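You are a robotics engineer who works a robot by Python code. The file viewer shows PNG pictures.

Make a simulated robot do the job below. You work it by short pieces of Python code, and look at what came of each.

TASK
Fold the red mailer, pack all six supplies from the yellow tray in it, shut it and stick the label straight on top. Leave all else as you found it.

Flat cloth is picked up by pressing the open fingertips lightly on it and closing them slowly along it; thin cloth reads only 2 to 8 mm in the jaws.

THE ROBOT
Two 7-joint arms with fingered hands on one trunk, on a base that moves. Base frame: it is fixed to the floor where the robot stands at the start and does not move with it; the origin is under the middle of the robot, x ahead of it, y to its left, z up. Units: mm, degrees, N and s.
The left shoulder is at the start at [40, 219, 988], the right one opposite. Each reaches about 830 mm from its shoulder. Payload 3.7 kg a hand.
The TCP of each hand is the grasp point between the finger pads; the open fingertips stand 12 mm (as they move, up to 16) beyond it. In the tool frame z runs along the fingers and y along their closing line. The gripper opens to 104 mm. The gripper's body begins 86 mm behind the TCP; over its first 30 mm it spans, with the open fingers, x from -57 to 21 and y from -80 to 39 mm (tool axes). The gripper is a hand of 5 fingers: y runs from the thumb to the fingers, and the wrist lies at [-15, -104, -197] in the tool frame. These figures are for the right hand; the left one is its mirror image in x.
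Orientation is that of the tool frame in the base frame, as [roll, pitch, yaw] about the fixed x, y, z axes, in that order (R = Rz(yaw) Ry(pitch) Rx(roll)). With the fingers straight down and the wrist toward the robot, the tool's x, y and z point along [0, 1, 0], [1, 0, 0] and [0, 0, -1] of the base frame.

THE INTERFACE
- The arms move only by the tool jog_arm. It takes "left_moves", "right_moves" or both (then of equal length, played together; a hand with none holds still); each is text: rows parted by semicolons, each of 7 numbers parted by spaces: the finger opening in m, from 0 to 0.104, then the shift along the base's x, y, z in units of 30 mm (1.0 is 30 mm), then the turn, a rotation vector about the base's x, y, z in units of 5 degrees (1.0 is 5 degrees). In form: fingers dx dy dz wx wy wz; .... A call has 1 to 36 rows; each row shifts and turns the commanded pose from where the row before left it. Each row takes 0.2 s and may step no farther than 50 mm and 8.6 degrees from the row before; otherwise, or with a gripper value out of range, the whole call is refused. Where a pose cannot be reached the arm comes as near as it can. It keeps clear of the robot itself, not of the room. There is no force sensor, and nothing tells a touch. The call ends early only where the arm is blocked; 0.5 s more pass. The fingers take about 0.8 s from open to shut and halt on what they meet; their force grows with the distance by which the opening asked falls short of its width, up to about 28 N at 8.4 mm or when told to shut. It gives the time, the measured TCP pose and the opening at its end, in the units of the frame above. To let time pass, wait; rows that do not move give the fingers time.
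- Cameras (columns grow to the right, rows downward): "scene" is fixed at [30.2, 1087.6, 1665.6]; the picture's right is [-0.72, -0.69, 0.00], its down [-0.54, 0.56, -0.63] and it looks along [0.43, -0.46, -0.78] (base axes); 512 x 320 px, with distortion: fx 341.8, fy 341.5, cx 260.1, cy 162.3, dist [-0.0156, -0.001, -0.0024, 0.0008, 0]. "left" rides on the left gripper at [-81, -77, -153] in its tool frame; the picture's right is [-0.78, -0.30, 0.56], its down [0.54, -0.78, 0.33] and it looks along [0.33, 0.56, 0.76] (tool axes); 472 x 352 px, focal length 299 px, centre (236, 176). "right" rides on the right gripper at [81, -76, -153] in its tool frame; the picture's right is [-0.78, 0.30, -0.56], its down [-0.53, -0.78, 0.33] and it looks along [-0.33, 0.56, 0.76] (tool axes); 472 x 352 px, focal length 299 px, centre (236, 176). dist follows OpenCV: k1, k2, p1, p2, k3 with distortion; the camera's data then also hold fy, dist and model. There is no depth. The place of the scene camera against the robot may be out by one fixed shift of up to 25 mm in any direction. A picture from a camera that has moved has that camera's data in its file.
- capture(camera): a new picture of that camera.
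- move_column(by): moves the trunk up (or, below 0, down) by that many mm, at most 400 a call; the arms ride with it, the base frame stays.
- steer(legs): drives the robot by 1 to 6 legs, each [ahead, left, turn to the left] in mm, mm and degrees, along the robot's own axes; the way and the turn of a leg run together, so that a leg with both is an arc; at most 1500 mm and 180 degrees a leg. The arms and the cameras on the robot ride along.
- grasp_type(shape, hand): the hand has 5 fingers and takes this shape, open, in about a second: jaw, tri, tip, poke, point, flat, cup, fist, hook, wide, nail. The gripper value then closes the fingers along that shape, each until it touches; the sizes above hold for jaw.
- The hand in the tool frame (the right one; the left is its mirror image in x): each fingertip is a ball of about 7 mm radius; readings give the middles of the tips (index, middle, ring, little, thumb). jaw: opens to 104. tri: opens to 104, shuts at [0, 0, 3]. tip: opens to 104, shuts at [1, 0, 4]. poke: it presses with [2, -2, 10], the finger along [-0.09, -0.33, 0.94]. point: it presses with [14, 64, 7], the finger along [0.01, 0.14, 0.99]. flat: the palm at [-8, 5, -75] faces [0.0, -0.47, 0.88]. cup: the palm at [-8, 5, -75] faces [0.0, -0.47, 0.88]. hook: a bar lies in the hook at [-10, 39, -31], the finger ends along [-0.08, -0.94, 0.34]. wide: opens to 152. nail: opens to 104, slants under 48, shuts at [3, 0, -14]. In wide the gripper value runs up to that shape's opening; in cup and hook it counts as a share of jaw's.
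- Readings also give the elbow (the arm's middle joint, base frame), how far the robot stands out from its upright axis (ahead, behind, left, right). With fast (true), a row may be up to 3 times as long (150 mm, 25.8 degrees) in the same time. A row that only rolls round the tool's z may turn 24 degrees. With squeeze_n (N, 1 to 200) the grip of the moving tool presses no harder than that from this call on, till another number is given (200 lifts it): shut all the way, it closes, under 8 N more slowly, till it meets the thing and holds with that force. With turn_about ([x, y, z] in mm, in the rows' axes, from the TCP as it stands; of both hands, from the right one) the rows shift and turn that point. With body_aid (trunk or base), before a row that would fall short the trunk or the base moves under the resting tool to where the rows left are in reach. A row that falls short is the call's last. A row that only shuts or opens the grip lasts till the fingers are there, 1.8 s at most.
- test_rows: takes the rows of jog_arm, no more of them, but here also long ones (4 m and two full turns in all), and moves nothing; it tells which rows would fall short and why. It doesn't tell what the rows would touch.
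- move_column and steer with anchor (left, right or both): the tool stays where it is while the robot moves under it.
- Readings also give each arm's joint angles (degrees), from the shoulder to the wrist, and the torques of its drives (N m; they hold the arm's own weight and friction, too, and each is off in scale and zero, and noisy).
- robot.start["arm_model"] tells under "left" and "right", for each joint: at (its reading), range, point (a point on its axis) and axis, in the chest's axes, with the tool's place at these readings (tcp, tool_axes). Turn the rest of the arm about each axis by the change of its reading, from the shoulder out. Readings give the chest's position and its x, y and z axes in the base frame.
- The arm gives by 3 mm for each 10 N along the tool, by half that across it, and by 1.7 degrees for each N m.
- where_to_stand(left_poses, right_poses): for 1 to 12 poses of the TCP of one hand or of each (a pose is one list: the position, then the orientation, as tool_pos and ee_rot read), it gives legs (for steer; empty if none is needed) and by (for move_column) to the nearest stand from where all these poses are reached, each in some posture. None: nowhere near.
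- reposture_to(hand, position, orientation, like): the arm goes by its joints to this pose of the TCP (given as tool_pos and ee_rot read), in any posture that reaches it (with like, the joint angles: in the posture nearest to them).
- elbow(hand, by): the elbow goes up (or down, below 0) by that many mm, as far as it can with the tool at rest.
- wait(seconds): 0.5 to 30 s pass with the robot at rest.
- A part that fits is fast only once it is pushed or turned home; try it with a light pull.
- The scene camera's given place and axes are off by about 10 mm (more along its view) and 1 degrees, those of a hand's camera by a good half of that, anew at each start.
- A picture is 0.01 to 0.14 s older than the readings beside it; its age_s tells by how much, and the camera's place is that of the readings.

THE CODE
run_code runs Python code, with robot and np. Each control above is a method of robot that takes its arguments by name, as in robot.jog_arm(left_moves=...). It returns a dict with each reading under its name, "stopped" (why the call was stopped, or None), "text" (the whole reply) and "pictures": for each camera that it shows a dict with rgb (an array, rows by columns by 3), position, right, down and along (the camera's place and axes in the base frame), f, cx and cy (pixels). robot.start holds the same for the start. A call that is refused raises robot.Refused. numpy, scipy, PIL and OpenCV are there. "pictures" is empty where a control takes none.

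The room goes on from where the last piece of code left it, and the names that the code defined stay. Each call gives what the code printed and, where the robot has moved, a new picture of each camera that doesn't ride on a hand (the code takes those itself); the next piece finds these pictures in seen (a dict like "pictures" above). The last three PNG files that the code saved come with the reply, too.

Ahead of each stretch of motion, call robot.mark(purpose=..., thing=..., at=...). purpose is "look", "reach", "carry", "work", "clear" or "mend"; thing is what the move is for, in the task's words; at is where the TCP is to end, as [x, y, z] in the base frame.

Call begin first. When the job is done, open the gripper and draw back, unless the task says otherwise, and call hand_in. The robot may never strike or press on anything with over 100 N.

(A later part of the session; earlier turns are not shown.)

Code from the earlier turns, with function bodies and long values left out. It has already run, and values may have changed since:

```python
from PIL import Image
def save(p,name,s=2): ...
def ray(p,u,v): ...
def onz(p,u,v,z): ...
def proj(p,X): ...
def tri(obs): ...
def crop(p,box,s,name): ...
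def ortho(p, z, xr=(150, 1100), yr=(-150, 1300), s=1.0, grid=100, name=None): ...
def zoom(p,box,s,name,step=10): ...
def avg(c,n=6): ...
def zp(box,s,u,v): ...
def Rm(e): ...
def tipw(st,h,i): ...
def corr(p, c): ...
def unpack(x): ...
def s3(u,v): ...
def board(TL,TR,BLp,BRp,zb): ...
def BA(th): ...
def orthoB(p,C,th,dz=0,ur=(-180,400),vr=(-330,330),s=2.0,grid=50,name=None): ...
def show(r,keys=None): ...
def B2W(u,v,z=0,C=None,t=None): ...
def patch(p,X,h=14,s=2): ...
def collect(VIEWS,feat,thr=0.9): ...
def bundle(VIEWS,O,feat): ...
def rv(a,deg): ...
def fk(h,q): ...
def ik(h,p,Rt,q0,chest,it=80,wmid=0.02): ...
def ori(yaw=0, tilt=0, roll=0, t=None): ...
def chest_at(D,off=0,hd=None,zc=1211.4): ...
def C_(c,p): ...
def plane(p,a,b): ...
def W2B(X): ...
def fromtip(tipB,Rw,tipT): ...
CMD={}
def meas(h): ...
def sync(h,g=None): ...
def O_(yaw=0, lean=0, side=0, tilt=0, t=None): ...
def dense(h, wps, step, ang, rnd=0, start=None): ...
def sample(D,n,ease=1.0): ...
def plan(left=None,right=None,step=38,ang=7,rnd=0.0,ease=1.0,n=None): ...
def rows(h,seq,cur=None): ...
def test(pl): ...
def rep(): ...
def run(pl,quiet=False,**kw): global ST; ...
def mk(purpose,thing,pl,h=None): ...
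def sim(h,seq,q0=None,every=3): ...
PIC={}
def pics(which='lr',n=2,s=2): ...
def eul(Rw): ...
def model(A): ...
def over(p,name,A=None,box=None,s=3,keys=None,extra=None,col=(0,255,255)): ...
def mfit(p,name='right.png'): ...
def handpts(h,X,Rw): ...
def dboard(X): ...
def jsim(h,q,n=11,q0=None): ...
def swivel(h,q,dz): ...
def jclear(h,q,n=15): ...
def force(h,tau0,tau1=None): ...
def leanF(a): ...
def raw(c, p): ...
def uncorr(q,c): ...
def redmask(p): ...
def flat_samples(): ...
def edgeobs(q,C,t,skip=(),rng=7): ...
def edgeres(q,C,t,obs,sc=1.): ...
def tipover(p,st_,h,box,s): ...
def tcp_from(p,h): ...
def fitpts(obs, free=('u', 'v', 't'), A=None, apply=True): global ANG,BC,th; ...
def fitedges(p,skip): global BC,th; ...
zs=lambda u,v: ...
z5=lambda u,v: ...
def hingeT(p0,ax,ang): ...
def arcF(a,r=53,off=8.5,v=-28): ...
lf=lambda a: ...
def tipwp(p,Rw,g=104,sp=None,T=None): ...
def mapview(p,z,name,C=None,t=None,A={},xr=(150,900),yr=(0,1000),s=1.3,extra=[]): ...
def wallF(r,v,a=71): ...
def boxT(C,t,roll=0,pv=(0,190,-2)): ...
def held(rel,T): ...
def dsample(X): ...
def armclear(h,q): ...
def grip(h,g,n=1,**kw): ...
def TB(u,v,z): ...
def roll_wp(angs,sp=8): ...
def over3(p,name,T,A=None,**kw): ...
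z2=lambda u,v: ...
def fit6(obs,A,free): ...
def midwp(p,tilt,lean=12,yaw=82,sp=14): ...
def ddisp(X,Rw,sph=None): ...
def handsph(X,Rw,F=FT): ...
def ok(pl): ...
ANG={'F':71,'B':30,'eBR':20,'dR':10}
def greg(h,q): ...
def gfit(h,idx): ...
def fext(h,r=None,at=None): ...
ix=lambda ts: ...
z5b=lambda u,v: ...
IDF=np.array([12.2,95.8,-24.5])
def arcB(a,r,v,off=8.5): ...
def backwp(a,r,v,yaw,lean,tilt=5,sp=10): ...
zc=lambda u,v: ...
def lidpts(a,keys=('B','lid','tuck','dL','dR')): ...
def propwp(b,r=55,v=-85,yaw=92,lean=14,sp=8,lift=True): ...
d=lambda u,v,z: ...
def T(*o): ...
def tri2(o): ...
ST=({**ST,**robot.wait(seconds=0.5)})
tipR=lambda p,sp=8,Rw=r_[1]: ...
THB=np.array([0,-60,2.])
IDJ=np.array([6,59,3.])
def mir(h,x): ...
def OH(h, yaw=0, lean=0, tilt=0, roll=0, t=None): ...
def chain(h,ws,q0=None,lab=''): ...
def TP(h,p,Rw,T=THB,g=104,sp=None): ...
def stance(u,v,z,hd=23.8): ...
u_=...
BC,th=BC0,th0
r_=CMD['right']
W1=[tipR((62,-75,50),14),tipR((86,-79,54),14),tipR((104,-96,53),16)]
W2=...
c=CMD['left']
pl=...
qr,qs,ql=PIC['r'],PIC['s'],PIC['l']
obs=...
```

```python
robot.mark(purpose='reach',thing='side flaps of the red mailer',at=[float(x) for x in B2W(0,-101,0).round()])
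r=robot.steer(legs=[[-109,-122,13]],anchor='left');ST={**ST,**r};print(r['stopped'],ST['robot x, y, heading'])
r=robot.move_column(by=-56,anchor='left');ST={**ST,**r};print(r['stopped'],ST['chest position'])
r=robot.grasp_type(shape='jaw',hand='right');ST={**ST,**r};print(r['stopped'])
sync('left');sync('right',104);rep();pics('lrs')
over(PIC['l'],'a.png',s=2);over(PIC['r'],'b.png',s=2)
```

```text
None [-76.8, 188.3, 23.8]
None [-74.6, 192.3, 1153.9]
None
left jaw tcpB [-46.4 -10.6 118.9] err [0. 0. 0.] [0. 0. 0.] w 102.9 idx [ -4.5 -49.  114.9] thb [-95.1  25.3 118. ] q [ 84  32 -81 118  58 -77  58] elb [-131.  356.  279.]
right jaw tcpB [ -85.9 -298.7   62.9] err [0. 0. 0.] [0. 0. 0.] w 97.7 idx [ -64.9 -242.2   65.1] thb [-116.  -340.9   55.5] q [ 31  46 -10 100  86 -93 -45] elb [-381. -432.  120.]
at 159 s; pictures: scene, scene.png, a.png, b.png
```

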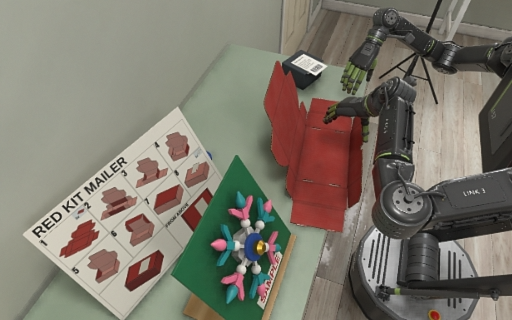

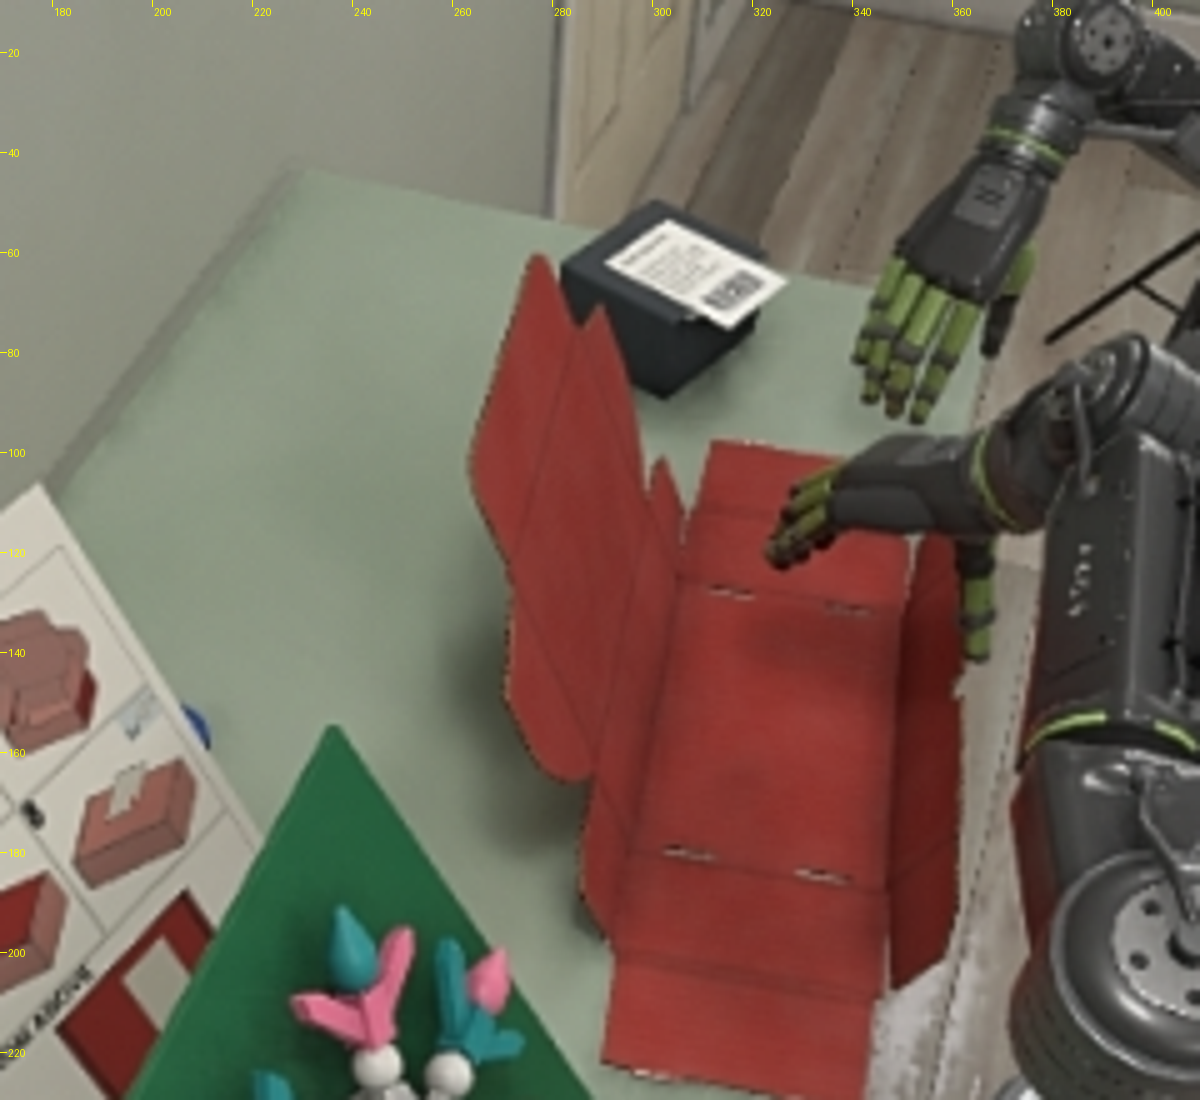

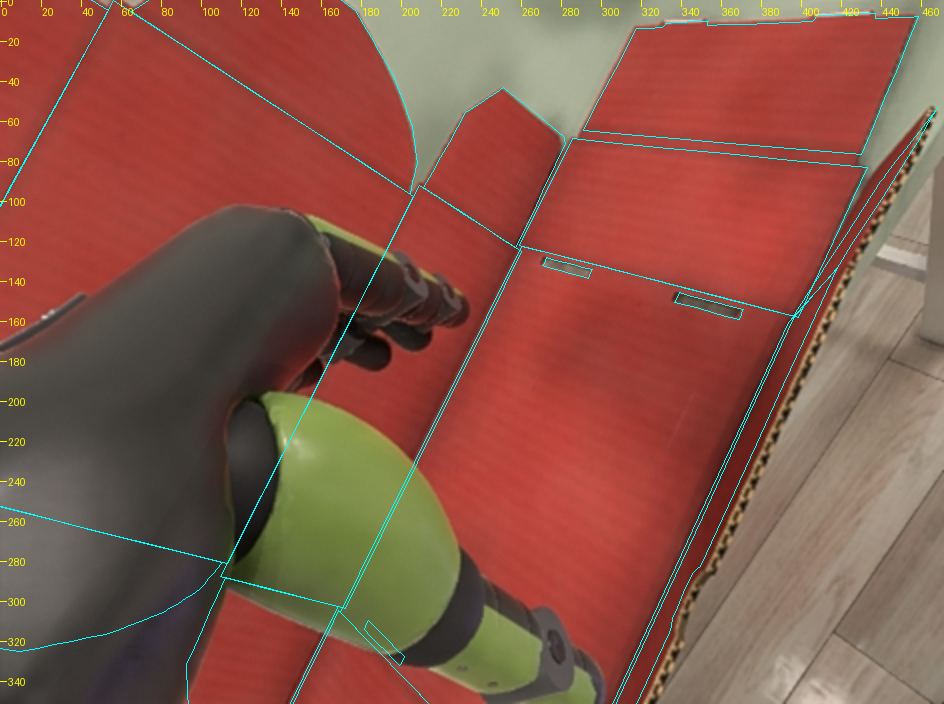

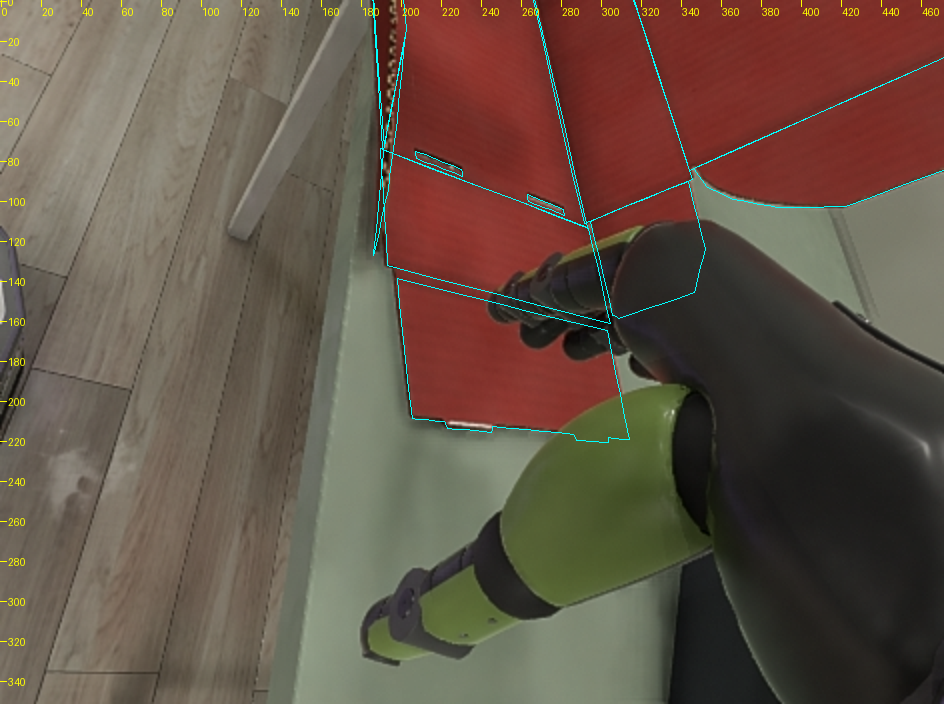

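```python
c=CMD['left'];RH=OH('left',90,0)
pl=plan(left=[(B2W(-8,-85,70),OH('left',82,0),104,30),(B2W(0,-99,24),RH,104,20),(B2W(0,-99,3),RH,104,8)],rnd=.4)
test(pl);sim('left',pl['left'])
ok(pl);mk('reach','base of the red mailer',pl);run(pl);print(fext('left'));print([W2B(tipw(ST,'left',i)).round(1) for i in range(5)])
```

```text
TEST 13 every row is in reach
left fingertips at the last pose, as now bent (base frame): [[435.0, 291.0, 852.0], [450.0, 298.0, 851.0], [464.0, 306.0, 855.0], [476.0, 318.0, 873.0], [379.0, 394.0, 855.0]]
   0 [ 85  33 -82 116  59 -74  54] e0 elb [-129.  353.  281.] wr [-115.   62.  313.]
   3 [ 81  29 -80 105  68 -63  25] e0 elb [-125.  334.  258.] wr [-66.  49. 291.]
   6 [ 75  21 -75  89  81 -62  -8] e0 elb [-120.  295.  230.] wr [-13.  24. 269.]
   9 [ 69  15 -72  77  84 -63 -28] e0 elb [-126.  263.  196.] wr [ 14.   6. 221.]
   12 [ 66  14 -71  76  82 -63 -30] e0 elb [-131.  259.  180.] wr [ 15.   5. 200.]
t 162.1
left jaw tcpB [  0.8 -98.    8. ] err [0.8 1.  5. ] [-1.1 -0.2  0.2] w 101.6 idx [  -5.6 -154.6    5.2] thb [ -0.2 -38.1   5.2] q [ 72  16 -80  76  90 -56 -30] elb [-123.  269.  210.]
right jaw tcpB [ -86.1 -297.    64.3] err [-0.2  1.8  1.4] [0. 0. 0.] w 103.8 idx [ -65.3 -241.1   66.1] thb [-112.1 -351.1   57.7] q [ 31  46 -10 100  86 -93 -45] elb [-383. -433.  120.]
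[-1.23948467  1.58988901 12.3329095 ]
[array([  -5.6, -154.6,    5.2]), array([  10.7, -155.9,    5.9]), array([  27.6, -157.5,    9.9]), array([  43.2, -153.9,   27.4]), array([ -0.2, -38.1,   5.2])]
at 162 s; pictures: scene
```

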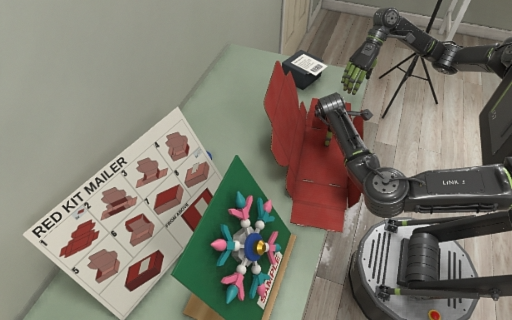

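```python
c=CMD['left'];relp=W2B(c[0]);relR=BA(th).T@c[1];BCold,thold=BC.copy(),th
BC=np.array([474*.915-220*.403,474*.403+220*.915,BC[2]]);th=np.radians(23.8)
print(W2B(tipw(ST,'right',4)),W2B(tipw(ST,'right',0)))
pl=plan(left=[(B2W(*relp),BA(th)@relR,104,7)],right=[TP('right',(-100,-305,25),OH('right',35,25),sp=25),TP('right',(-100,-268,-22),OH('right',25,50),sp=20)],rnd=.5)
test(pl);sim('right',pl['right'])
ok(pl);mk('carry','red mailer blank to the table edge',pl,'left');run(pl);print(fext('left'));pics('lrs')
over(PIC['l'],'a.png',s=2);over(PIC['r'],'b.png',s=2);over(PIC['s'],'c.png',box=(250,50,400,250),s=5)
```

```text
[ -36.60412116 -337.62449689   57.73098228] [  -5.12017094 -222.25633362   66.13561083]
TEST 11 every row is in reach
left fingertips at the last pose, as now bent (base frame): [[402.0, 248.0, 852.0], [417.0, 254.0, 852.0], [433.0, 259.0, 855.0], [446.0, 269.0, 873.0], [359.0, 357.0, 855.0]]
right fingertips at the last pose, as now bent (base frame): [[407.0, 170.0, 923.0], [420.0, 159.0, 922.0], [431.0, 146.0, 925.0], [433.0, 123.0, 935.0], [360.0, 108.0, 832.0]]
   0 [ 30  55 -17 102  92 -81 -43] e0 elb [-314. -488.  147.] wr [ -52. -402.  248.]
   3 [  5  65  -5 117  90 -52 -29] e0 elb [-395. -521.  169.] wr [-130. -404.  218.]
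   6 [-21  56  12 129  70 -37 -13] e0 elb [-469. -500.  132.] wr [-201. -387.  175.]
   9 [-32  41   8 128  79 -12 -40] e0 elb [-533. -446.   89.] wr [-252. -364.   88.]
   10 [-32  36   9 127  94 -12 -59] e0 elb [-545. -421.   72.] wr [-258. -358.   72.]
t 164.9
left jaw tcpB [  3.7 -99.5   9.5] err [ 3.7 -0.5  6.5] [-1.4 -0.7  0.6] w 96.9 idx [  -2.2 -156.1    6.9] thb [  2.2 -40.5   6. ] q [ 72  14 -81  80  89 -56 -31] elb [-131.  265.  207.]
right jaw tcpB [ -67.9 -251.4   26.5] err [-1.4  0.9  1.3] [ 0.1  0.  -0.3] w 103.7 idx [ -34.  -229.3   70.4] thb [-101.3 -267.4  -21.2] q [-26  14  20 127  85 -36 -60] elb [-544. -317.   17.]
[ 4.44973688  0.50916877 13.52482398]
at 167 s; pictures: scene, a.png, b.png, c.png
```

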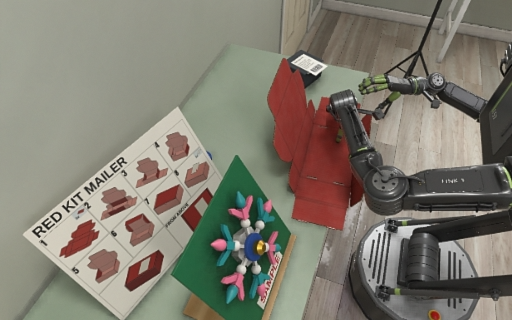

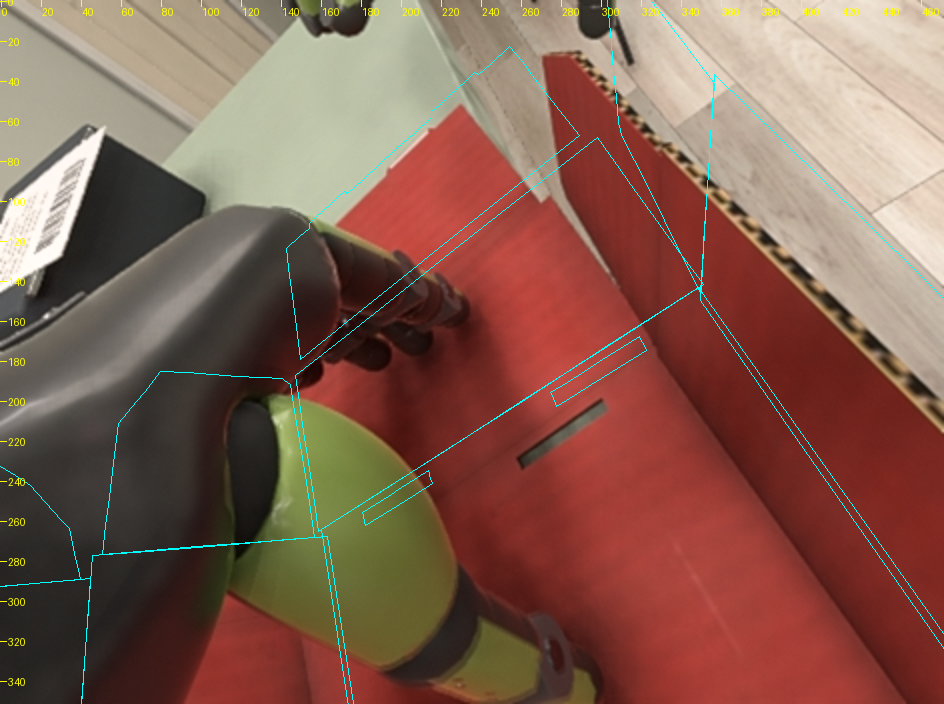

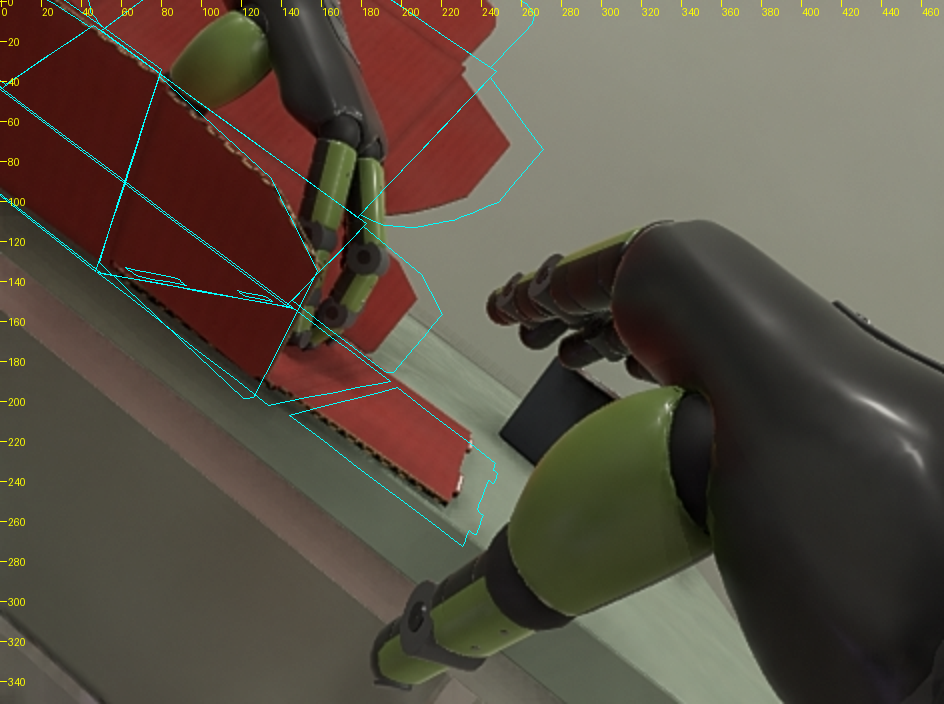

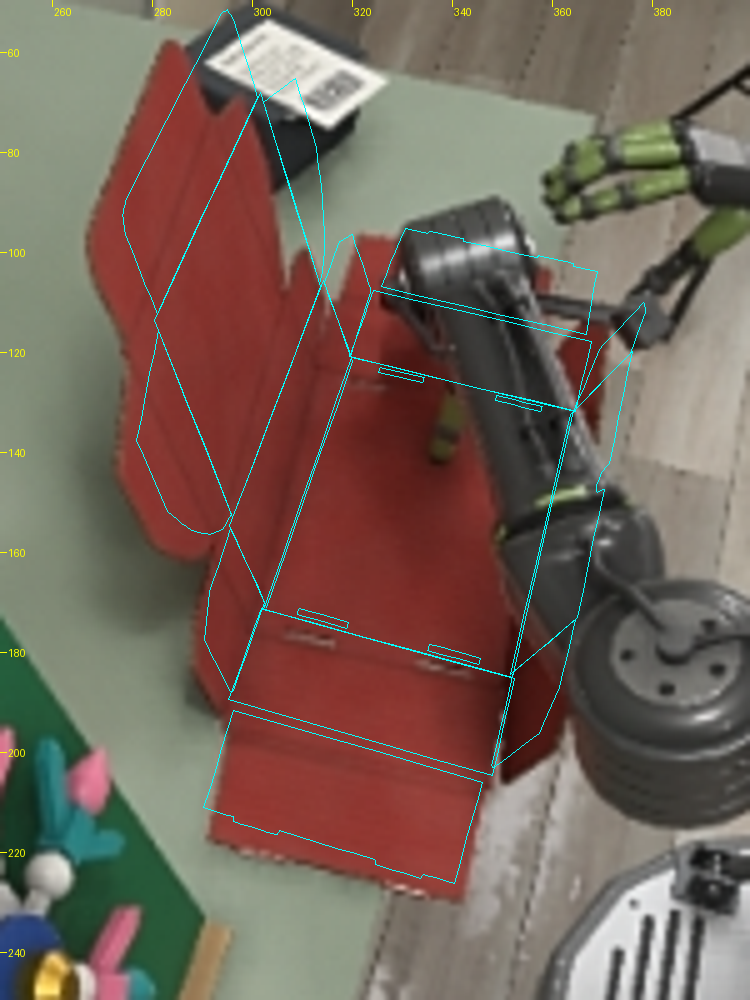

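```python
qr,qs,ql=PIC['r'],PIC['s'],PIC['l'];zc=lambda u,v:zp((250,50),5,u,v)
obs=[(ql,('slR1',0),z2(608,409)),(ql,('slR1',1),z2(523,470)),(ql,('slR1',2),z2(516,455)),(ql,('slR1',3),z2(602,398)),(ql,('iR',1),z2(461,104)),(ql,('oR',1),z2(550,196)),
(qr,('iR',1),z2(450,499)),(qr,('iR',10),z2(471,433)),(qr,('dR',5),z2(510,144)),(qr,('eBR',3),z2(417,298)),(qs,('iL',10),zc(207,841)),(qs,('iL',1),zc(462,901)),(qs,('iR',10),zc(358,237)),(qs,('tuck',2),zc(168,41))]
fitpts(obs,free=('u','v','t','B'))
over(PIC['l'],'a.png',s=2);over(PIC['r'],'b.png',s=2);over(PIC['s'],'c.png',box=(250,50,400,250),s=5)
rep();print('nC',0.915*BC[0]+0.403*BC[1],'t',-0.403*BC[0]+0.915*BC[1])
def ovh(u,v): X=B2W(u,v,0);return round(431-(0.915*X[0]+0.403*X[1]),1)
print([ovh(*p) for p in((-71,-264),(-78,-175),(-76,0),(-78,175),(-71,264))])
```

```text
{'u': np.float64(9.1), 'v': np.float64(14.0), 't': np.float64(4.4), 'B': np.float64(63.7)} res [ 0.4  1.2  0.5  0.4  0.8  0.9 -0.8 -0.1  0.7  1.2 -0.1  0.1  1.3  2.7
  0.5  0.5  0.5  0.9  1.5  0.1  1.5  0.1  1.9  0.2  0.5 -0.1  0.2 -1.2]
pose [347.7 408.8 853.6] 28.22
left jaw tcpB [ -14.1 -112.8    9.5] err [ 3.7 -0.8  6.5] [-1.4 -0.6  0.6] w 96.9 idx [ -24.3 -168.8    6.9] thb [-11.  -53.8   6. ] q [ 72  14 -81  80  89 -56 -31] elb [-121.  261.  207.]
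right jaw tcpB [ -97.2 -258.7   26.5] err [-1.4  1.   1.3] [ 0.1  0.  -0.3] w 103.7 idx [ -61.7 -239.3   70.4] thb [-131.7 -272.1  -21.2] q [-26  14  20 127  85 -36 -60] elb [-576. -288.   17.]
nC 482.87889465016764 t 233.95866338891454
[np.float64(-1.6), np.float64(12.3), np.float64(23.9), np.float64(39.4), np.float64(39.4)]
at 167 s; pictures: a.png, b.png, c.png
```

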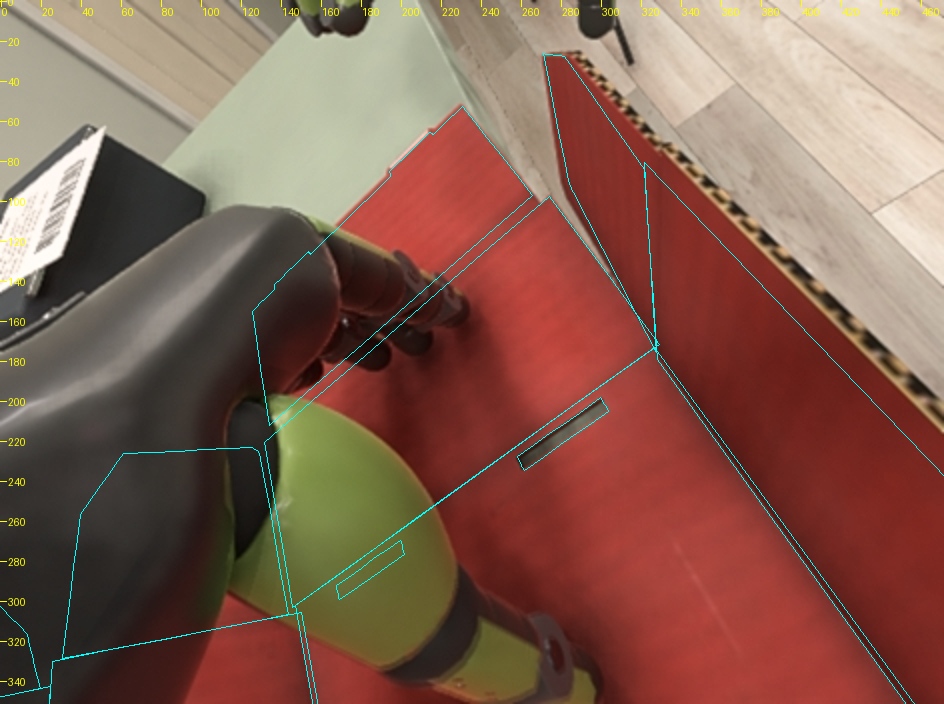

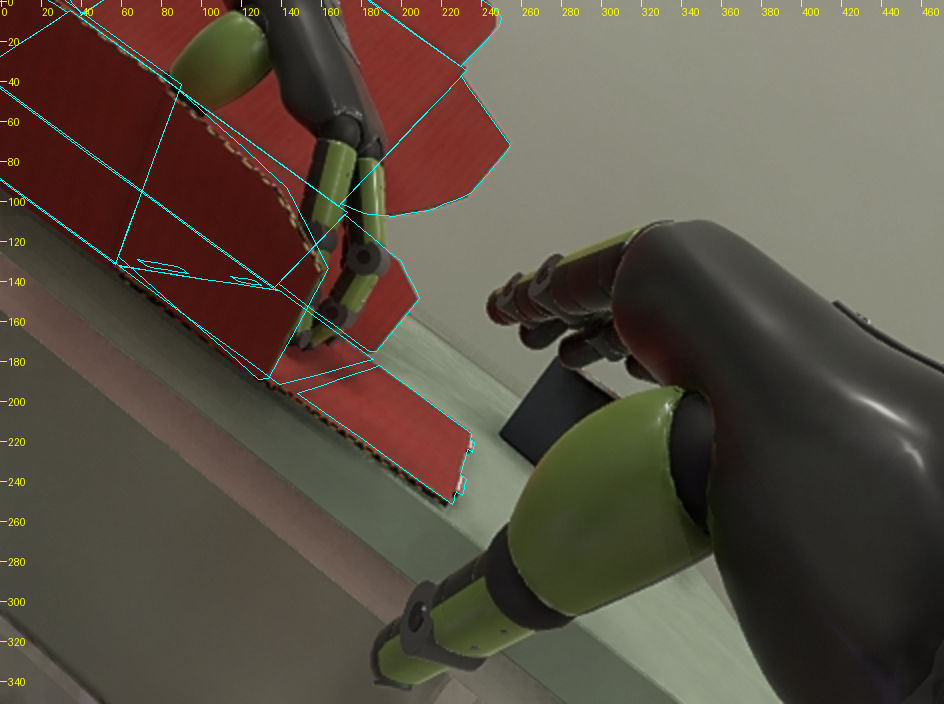

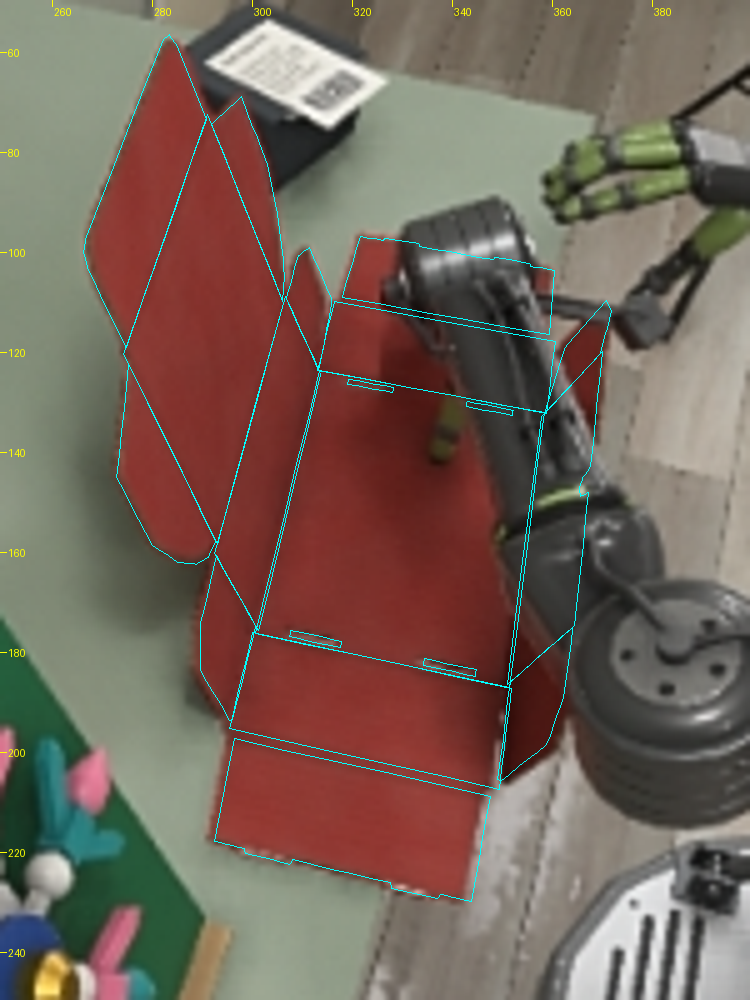

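```python
RH=OH('left',90,0);IL=mir('left',IDJ);Lw=lambda p,sp,Rw=RH:(B2W(*p)-Rw@IL,Rw,104,sp)
pl=plan(left=[Lw((-26,-167,15),12),Lw((-70,-150,16),24),Lw((-100,-148,16),10)],rnd=.3)
ok(pl);mk('mend','red mailer blank to the table edge',pl);run(pl);print(fext('left'));pics('lrs')
over(PIC['l'],'a.png',s=2);over(PIC['r'],'b.png',s=2);over(PIC['s'],'c.png',box=(250,50,400,250),s=5)
```

```text
t 171.3
left jaw tcpB [-95.2 -88.6  17.8] err [-1.2  0.4 -1.2] [-0.1  0.4  0.1] w 99.5 idx [-101.7 -145.2   14.1] thb [-96.3 -28.8  16.9] q [ 73  23 -85 104  78 -55  -7] elb [-127.  308.  210.]
right jaw tcpB [ -96.9 -259.1   26.5] err [-1.1  0.7  1.3] [ 0.1  0.  -0.2] w 103.7 idx [ -61.4 -239.6   70.4] thb [-131.5 -272.5  -21.2] q [-26  14  20 127  84 -36 -59] elb [-578. -288.   17.]
[-0.14721976  0.93119363  1.26521974]
at 171 s; pictures: scene, a.png, b.png, c.png
```

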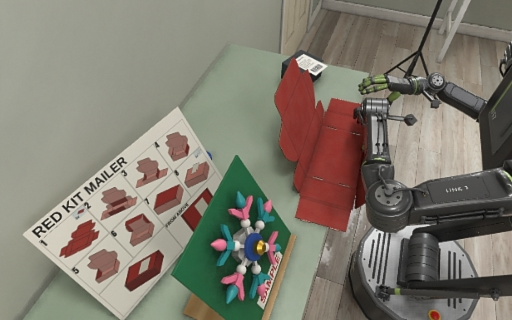

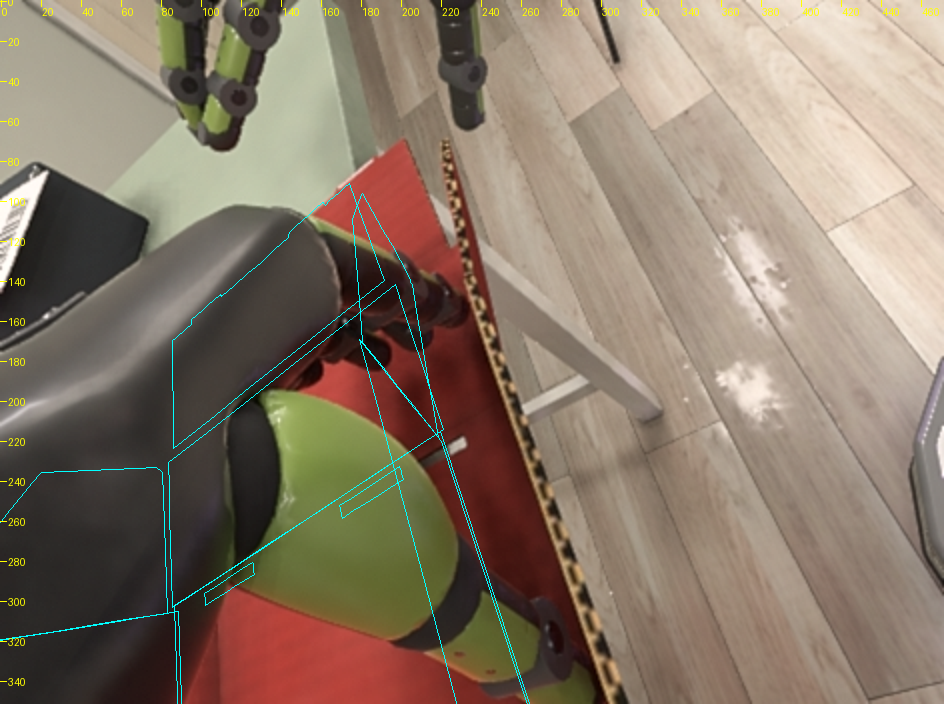

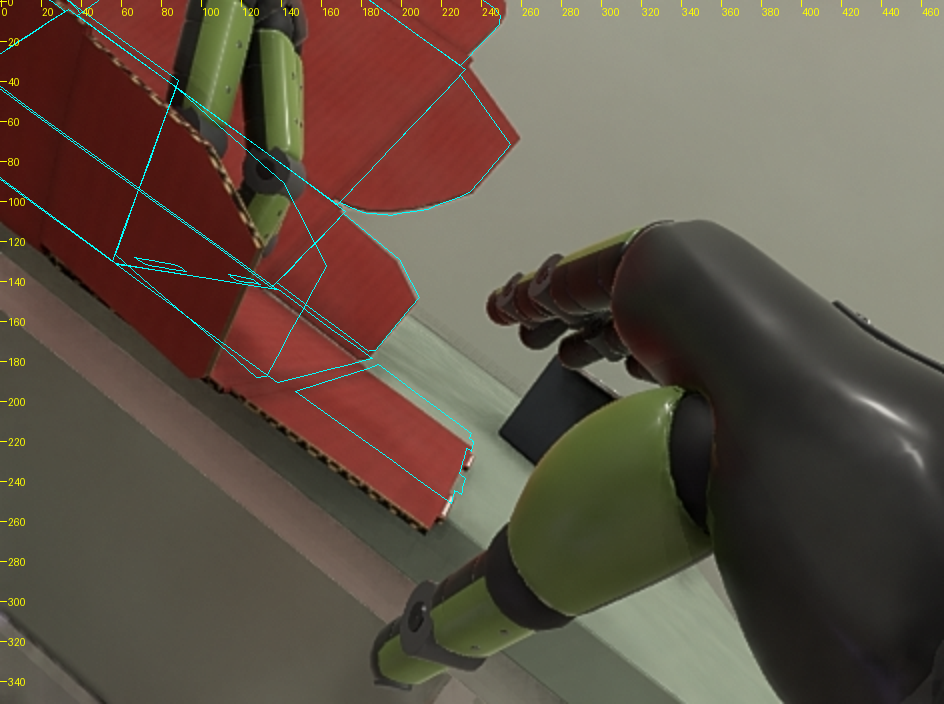

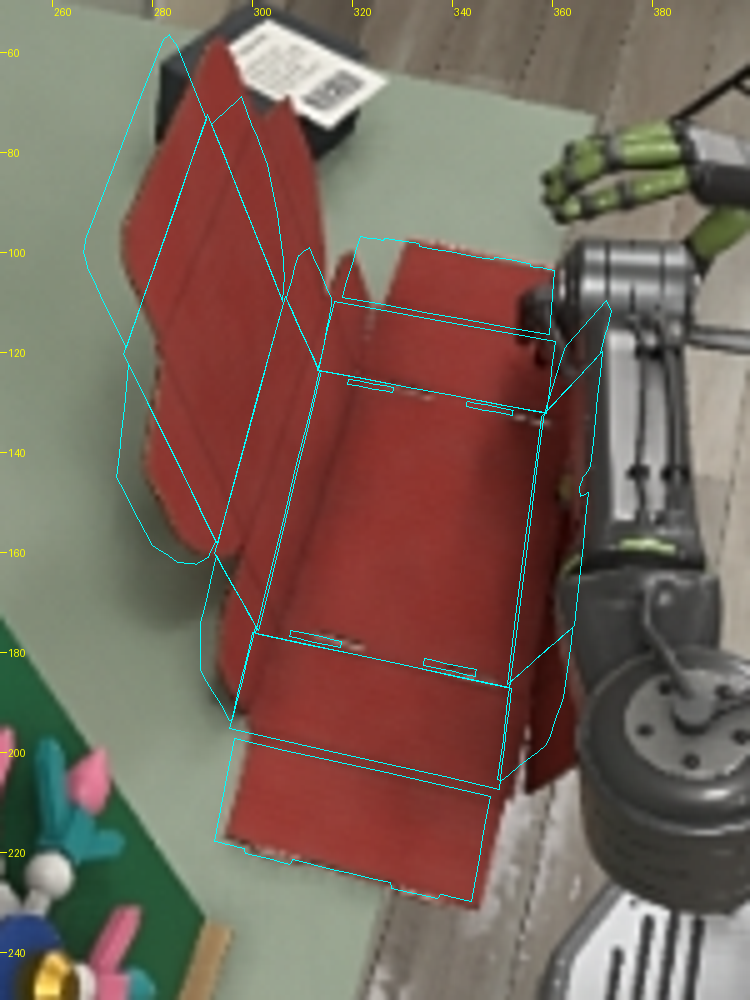

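```python
qr,qs,ql=PIC['r'],PIC['s'],PIC['l']
obs=[(ql,('iR',1),z2(404,138)),(ql,('slR1',0),z2(467,447)),(ql,('slR1',3),z2(464,436)),(qr,('iR',1),z2(430,527)),(qr,('iR',10),z2(473,449)),(qr,('dR',5),z2(519,138)),(qr,('eBR',3),z2(419,298)),(qs,('iL',10),zc(225,838)),(qs,('iL',1),zc(477,907)),(qs,('iR',10),zc(404,241)),(qs,('tuck',2),zc(218,38)),(qr,('eFR',3),z2(263,247)),(ql,('eFR',3),z2(446,140))]
fitpts(obs,free=('u','v','t','B','eFR'))
rep();print('nC',0.915*BC[0]+0.403*BC[1],'t',-0.403*BC[0]+0.915*BC[1])
print([ovh(*p) for p in((-71,-264),(-78,-175),(-76,0),(-78,175),(-71,264))])
for uv in((333,20),(345,110),(352,165)):
    X=onz(ql,*z2(*uv),850.5);print(X.round(),0.915*X[0]+0.403*X[1])
im=Image.fromarray(qr['rgb']).crop((130,240,290,352));im.resize((960,672),Image.BICUBIC).save('a.png')
print([np.round(proj(qr,tipw(ST,'right',4)),1)])
```

```text
{'u': np.float64(-22.2), 'v': np.float64(0.1), 't': np.float64(-3.0), 'B': np.float64(63.5), 'eFR': np.float64(-10.0)} res [ 0.6  1.4 -0.5  0.9 -0.9 -0.   0.3  1.6 -0.2 -0.1  0.6  0.2 -0.3  0.9
  1.1  0.2  1.8  0.8  1.2  0.2 -0.  -1.   0.2 -2.9  0.1 -0.4]
pose [328.1 398.4 853.6] 25.2
left jaw tcpB [-68.3 -92.4  17.8] err [-1.2  0.3 -1.2] [-0.1  0.4  0.1] w 99.5 idx [ -71.7 -149.2   14.1] thb [-72.5 -32.8  16.9] q [ 73  23 -85 104  78 -55  -7] elb [-121.  302.  210.]
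right jaw tcpB [ -61.  -262.7   26.5] err [-1.1  0.6  1.3] [ 0.1  0.  -0.2] w 103.7 idx [ -26.6 -241.4   70.4] thb [ -94.8 -277.9  -21.2] q [-26  14  20 127  84 -36 -59] elb [-540. -317.   17.]
nC 460.77920098214247 t 232.29430827118762
[np.float64(34.6), np.float64(43.8), np.float64(46.2), np.float64(52.5), np.float64(47.8)]
[459.   5. 850.] 421.77606289474437
[429.  87. 850.] 427.55764330600607
[414. 128. 850.] 430.6662391342973
[array([204.5, 325.3])]
at 171 s; pictures: a.png
```

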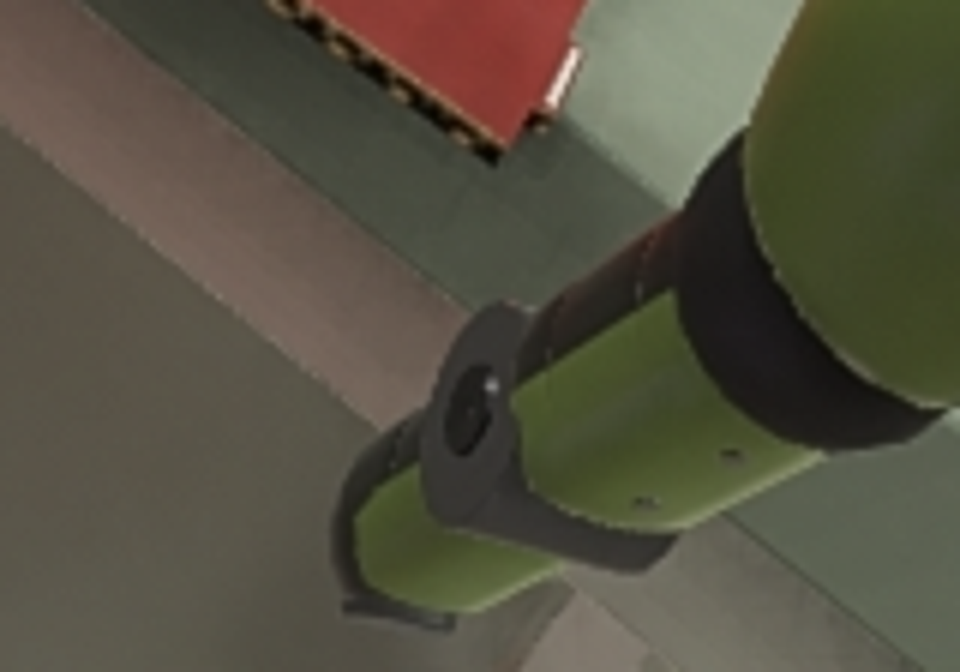

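```python
def capoff(phi,r,utip,Rw,h,ufront,rmax,rad=8.5):
    # offset of the thumb tip from a panel's mid-plane so that the thumb just touches it
    s=-(BA(th).T@Rw[:,2]);s=s*np.array([1,1 if h=='right' else -1,1]);p=np.radians(phi);e=np.array([0,-np.cos(p),np.sin(p)]);n=np.array([0,np.sin(p),np.cos(p)]);best=0
    for L in np.linspace(0,70,71):
        du=max(0,ufront-(utip+s[0]*L));dr=max(0,r+L*(s@e)-rmax);k=rad**2-du**2-dr**2
        if k>0: best=max(best,L*(s@n)+np.sqrt(k)+1.5)
    return best,e,n
def liftwp(h,phi,r,utip,yaw,lean,hv,ufront,rmax,extra=0,sp=10):
    Rw=OH(h,yaw,lean);off,e,n=capoff(phi,r,utip,Rw,h,ufront,rmax);p=np.array([utip,hv,-1.5])+r*e-(off+extra)*n
    return TP(h,p,Rw,sp=sp)
IN=lambda h,phi,r,yaw,extra=0,sp=10:liftwp(h,phi,r,-52,yaw,50,-190,-71,75,extra,sp)
for a in((0,50,25),(20,50,28),(45,52,33),(68,55,38),(90,57,42),(112,57,45)):
    w=IN('right',*a);print(a,W2B(w[0]+w[1]@THB).round())
RH=OH('left',90,-3)
w0=IN('right',0,50,25,4,12);p0=W2B(w0[0]+w0[1]@THB)
pl=plan(left=[Lw((-50,-152,22),16,RH),Lw((-3,-160,18),20,RH),Lw((-3,-160,-5),8,RH)],right=[TP('right',(-85,-258,p0[2]),w0[1],sp=8),w0],rnd=.3)
ok(pl);mk('reach','right side flap of the red mailer',pl);run(pl);print(fext('left'),fext('right'));print([W2B(tipw(ST,'left',i)).round(1) for i in range(5)])
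pl=plan(right=[IN('right',20,50,28,0,8),IN('right',45,52,33,0,9)],rnd=.3);ok(pl);mk('work','inner wall of the right side flap',pl);run(pl);print(fext('left'),fext('right'));pics('lrs')
```

```text
(0, 50, 25) [ -52. -240.  -32.]
(20, 50, 28) [ -52. -246.   -8.]
(45, 52, 33) [ -52. -237.   25.]
(68, 55, 38) [ -52. -220.   46.]
(90, 57, 42) [ -52. -200.   56.]
(112, 57, 45) [ -52. -178.   55.]
t 173.4
left jaw tcpB [   4.3 -102.2   10.9] err [ 1.3 -1.   9.9] [-2.5 -0.6  0.1] w 97.1 idx [  -2.1 -158.7    6.5] thb [  4.2 -42.9  10.6] q [ 73  16 -83  83  89 -57 -27] elb [-110.  263.  213.]
right jaw tcpB [ -21.  -223.5   12.6] err [-2.6  0.8  1.6] [-0.   0.3 -0.4] w 103.7 idx [  13.2 -201.4   56.3] thb [ -56.2 -239.8  -35.5] q [-18  13  10 122  74 -33 -55] elb [-497. -306.    0.]
[ 0.45856593  0.58797711 17.925415  ] [-6.62004686 -2.8127082  -0.57086658]
[array([  -2.1, -158.7,    6.5]), array([  14.2, -160.2,    7.8]), array([  31.1, -161.8,   11.3]), array([  46.6, -158.7,   29. ]), array([  4.2, -42.9,  10.6])]
t 176.0
left jaw tcpB [   5.2 -103.5   10.9] err [ 2.2 -2.2  9.9] [-2.8 -0.6  0.2] w 99.0 idx [  -1.  -160.     6.8] thb [  5.  -44.2  10.3] q [ 73  16 -83  83  89 -56 -27] elb [-110.  264.  213.]
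right jaw tcpB [ -24.  -215.1   73.4] err [-3.1  2.   1.5] [-0.   0.  -0.2] w 94.0 idx [   6.4 -188.4  117.3] thb [ -53.6 -234.    29.4] q [-13  20  12 127  75 -41 -44] elb [-469. -349.    7.]
[ 1.32775015 -0.69482022 18.40936251] [-2.49282394 -1.91856865 -1.96694931]
at 178 s; pictures: scene, left.png, right.png, scene.png
```

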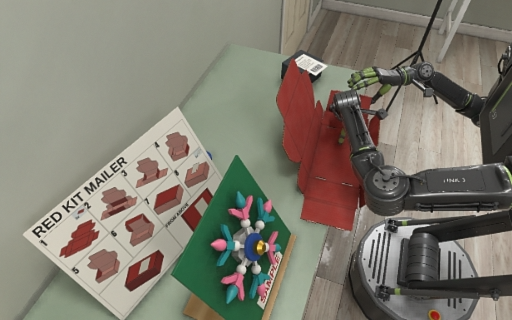

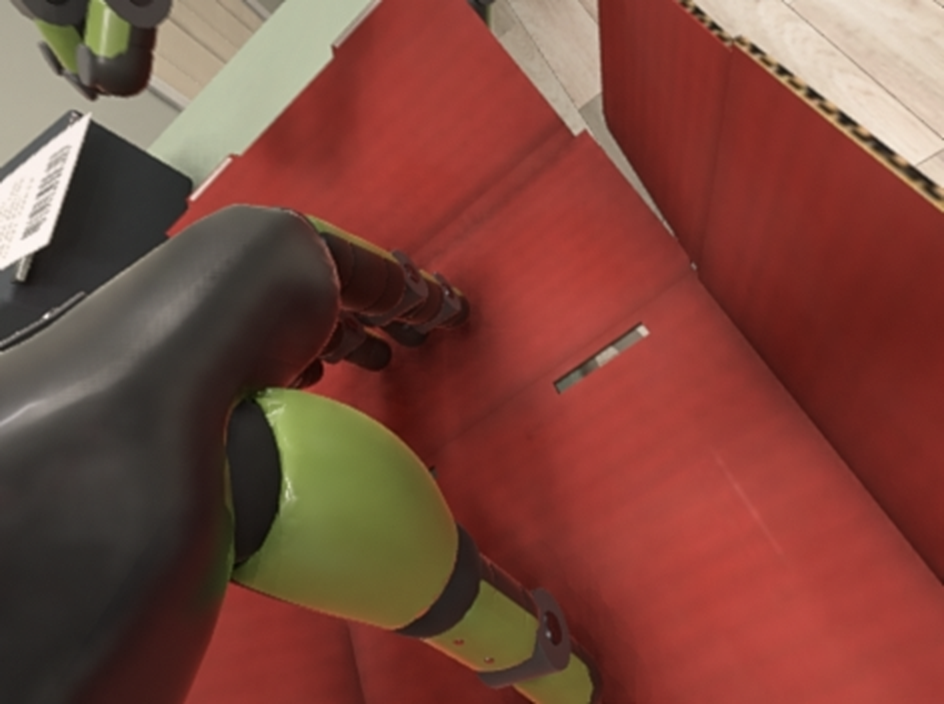

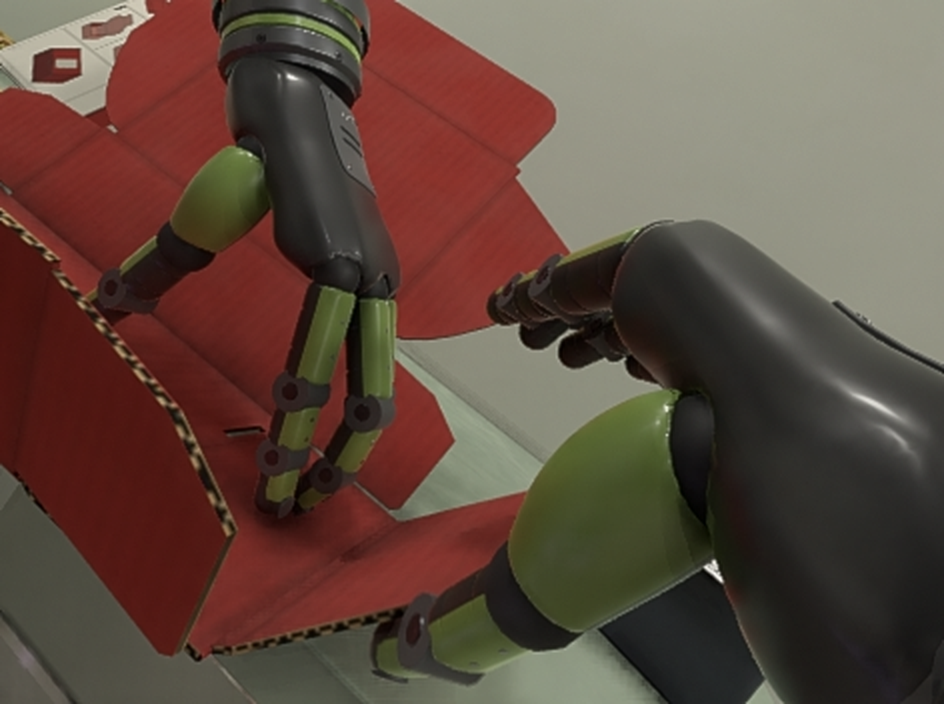

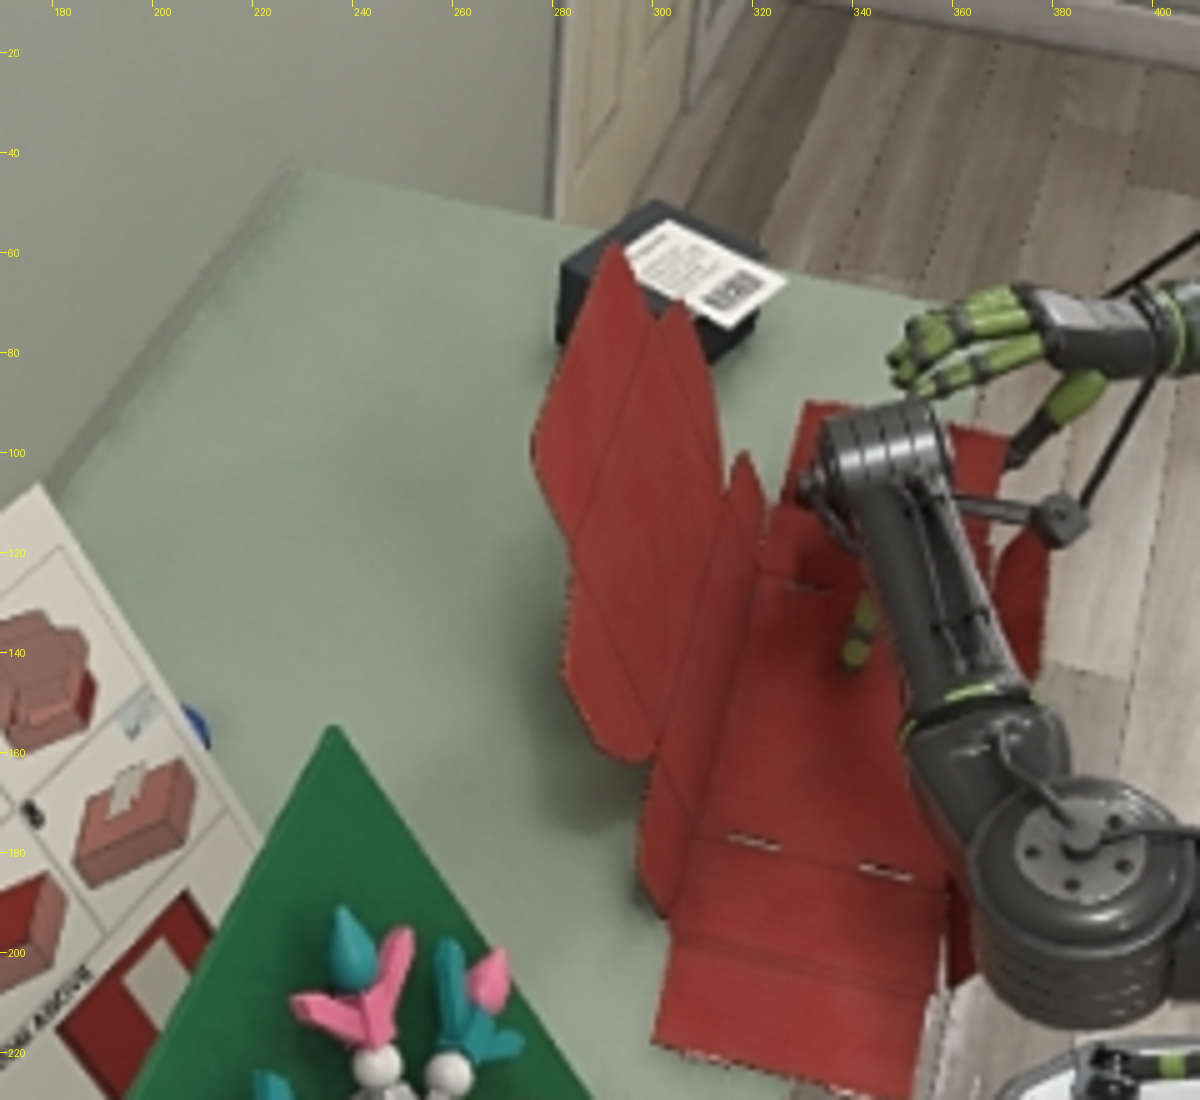

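```python
pl=plan(right=[IN('right',68,55,38,0,12),IN('right',90,57,42,0,12),IN('right',112,57,45,0,10)],rnd=.4);ok(pl);mk('work','inner wall of the right side flap',pl);run(pl);print(fext('left'),fext('right'));pics('lrs',n=4)
qr,qs,ql=PIC['r'],PIC['s'],PIC['l']
X=B2W(-75,-191,0);u_,v_=proj(qr,X);print(u_,v_);bx=(int(u_)-40,int(v_)-50,int(u_)+40,min(352,int(v_)+20));zoom(qr,bx,12,'a.png',10)
```

```text
t 182.5
left jaw tcpB [   4.6 -103.5   10.8] err [ 1.6 -2.2  9.8] [-3.1 -0.7  0.2] w 99.0 idx [  -1.7 -160.     7. ] thb [  4.4 -44.2   9.8] q [ 73  16 -83  84  89 -56 -27] elb [-111.  265.  213.]
right jaw tcpB [ -28.8 -152.2  106.1] err [-3.  -0.5  3.8] [-0.4 -0.3 -0. ] w 95.7 idx [  -4.9 -119.4  149.8] thb [ -53.9 -180.4   60.9] q [ -4  23   4 129  75 -48 -39] elb [-423. -359.   10.]
[ 1.40840754 -0.99762701 19.05980416] [-2.49349678 -7.81171728 -0.43492016]
125.85905278864426 455.9373255380679
Traceback (most recent call last):
  File "code94", line 3, in <module>
    X=B2W(-75,-191,0);u_,v_=proj(qr,X);print(u_,v_);bx=(int(u_)-40,int(v_)-50,int(u_)+40,min(352,int(v_)+20));zoom(qr,bx,12,'a.png',10)
                                                                                                              ~~~~^^^^^^^^^^^^^^^^^^^^^
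  File "code4", line 3, in zoom
    im=Image.fromarray(p['rgb']).crop(box); im=im.resize((im.width*s,im.height*s),Image.BICUBIC)
ValueError: Coordinate 'lower' is less than 'upper'
at 186 s; pictures: scene, left.png, right.png, scene.png
```

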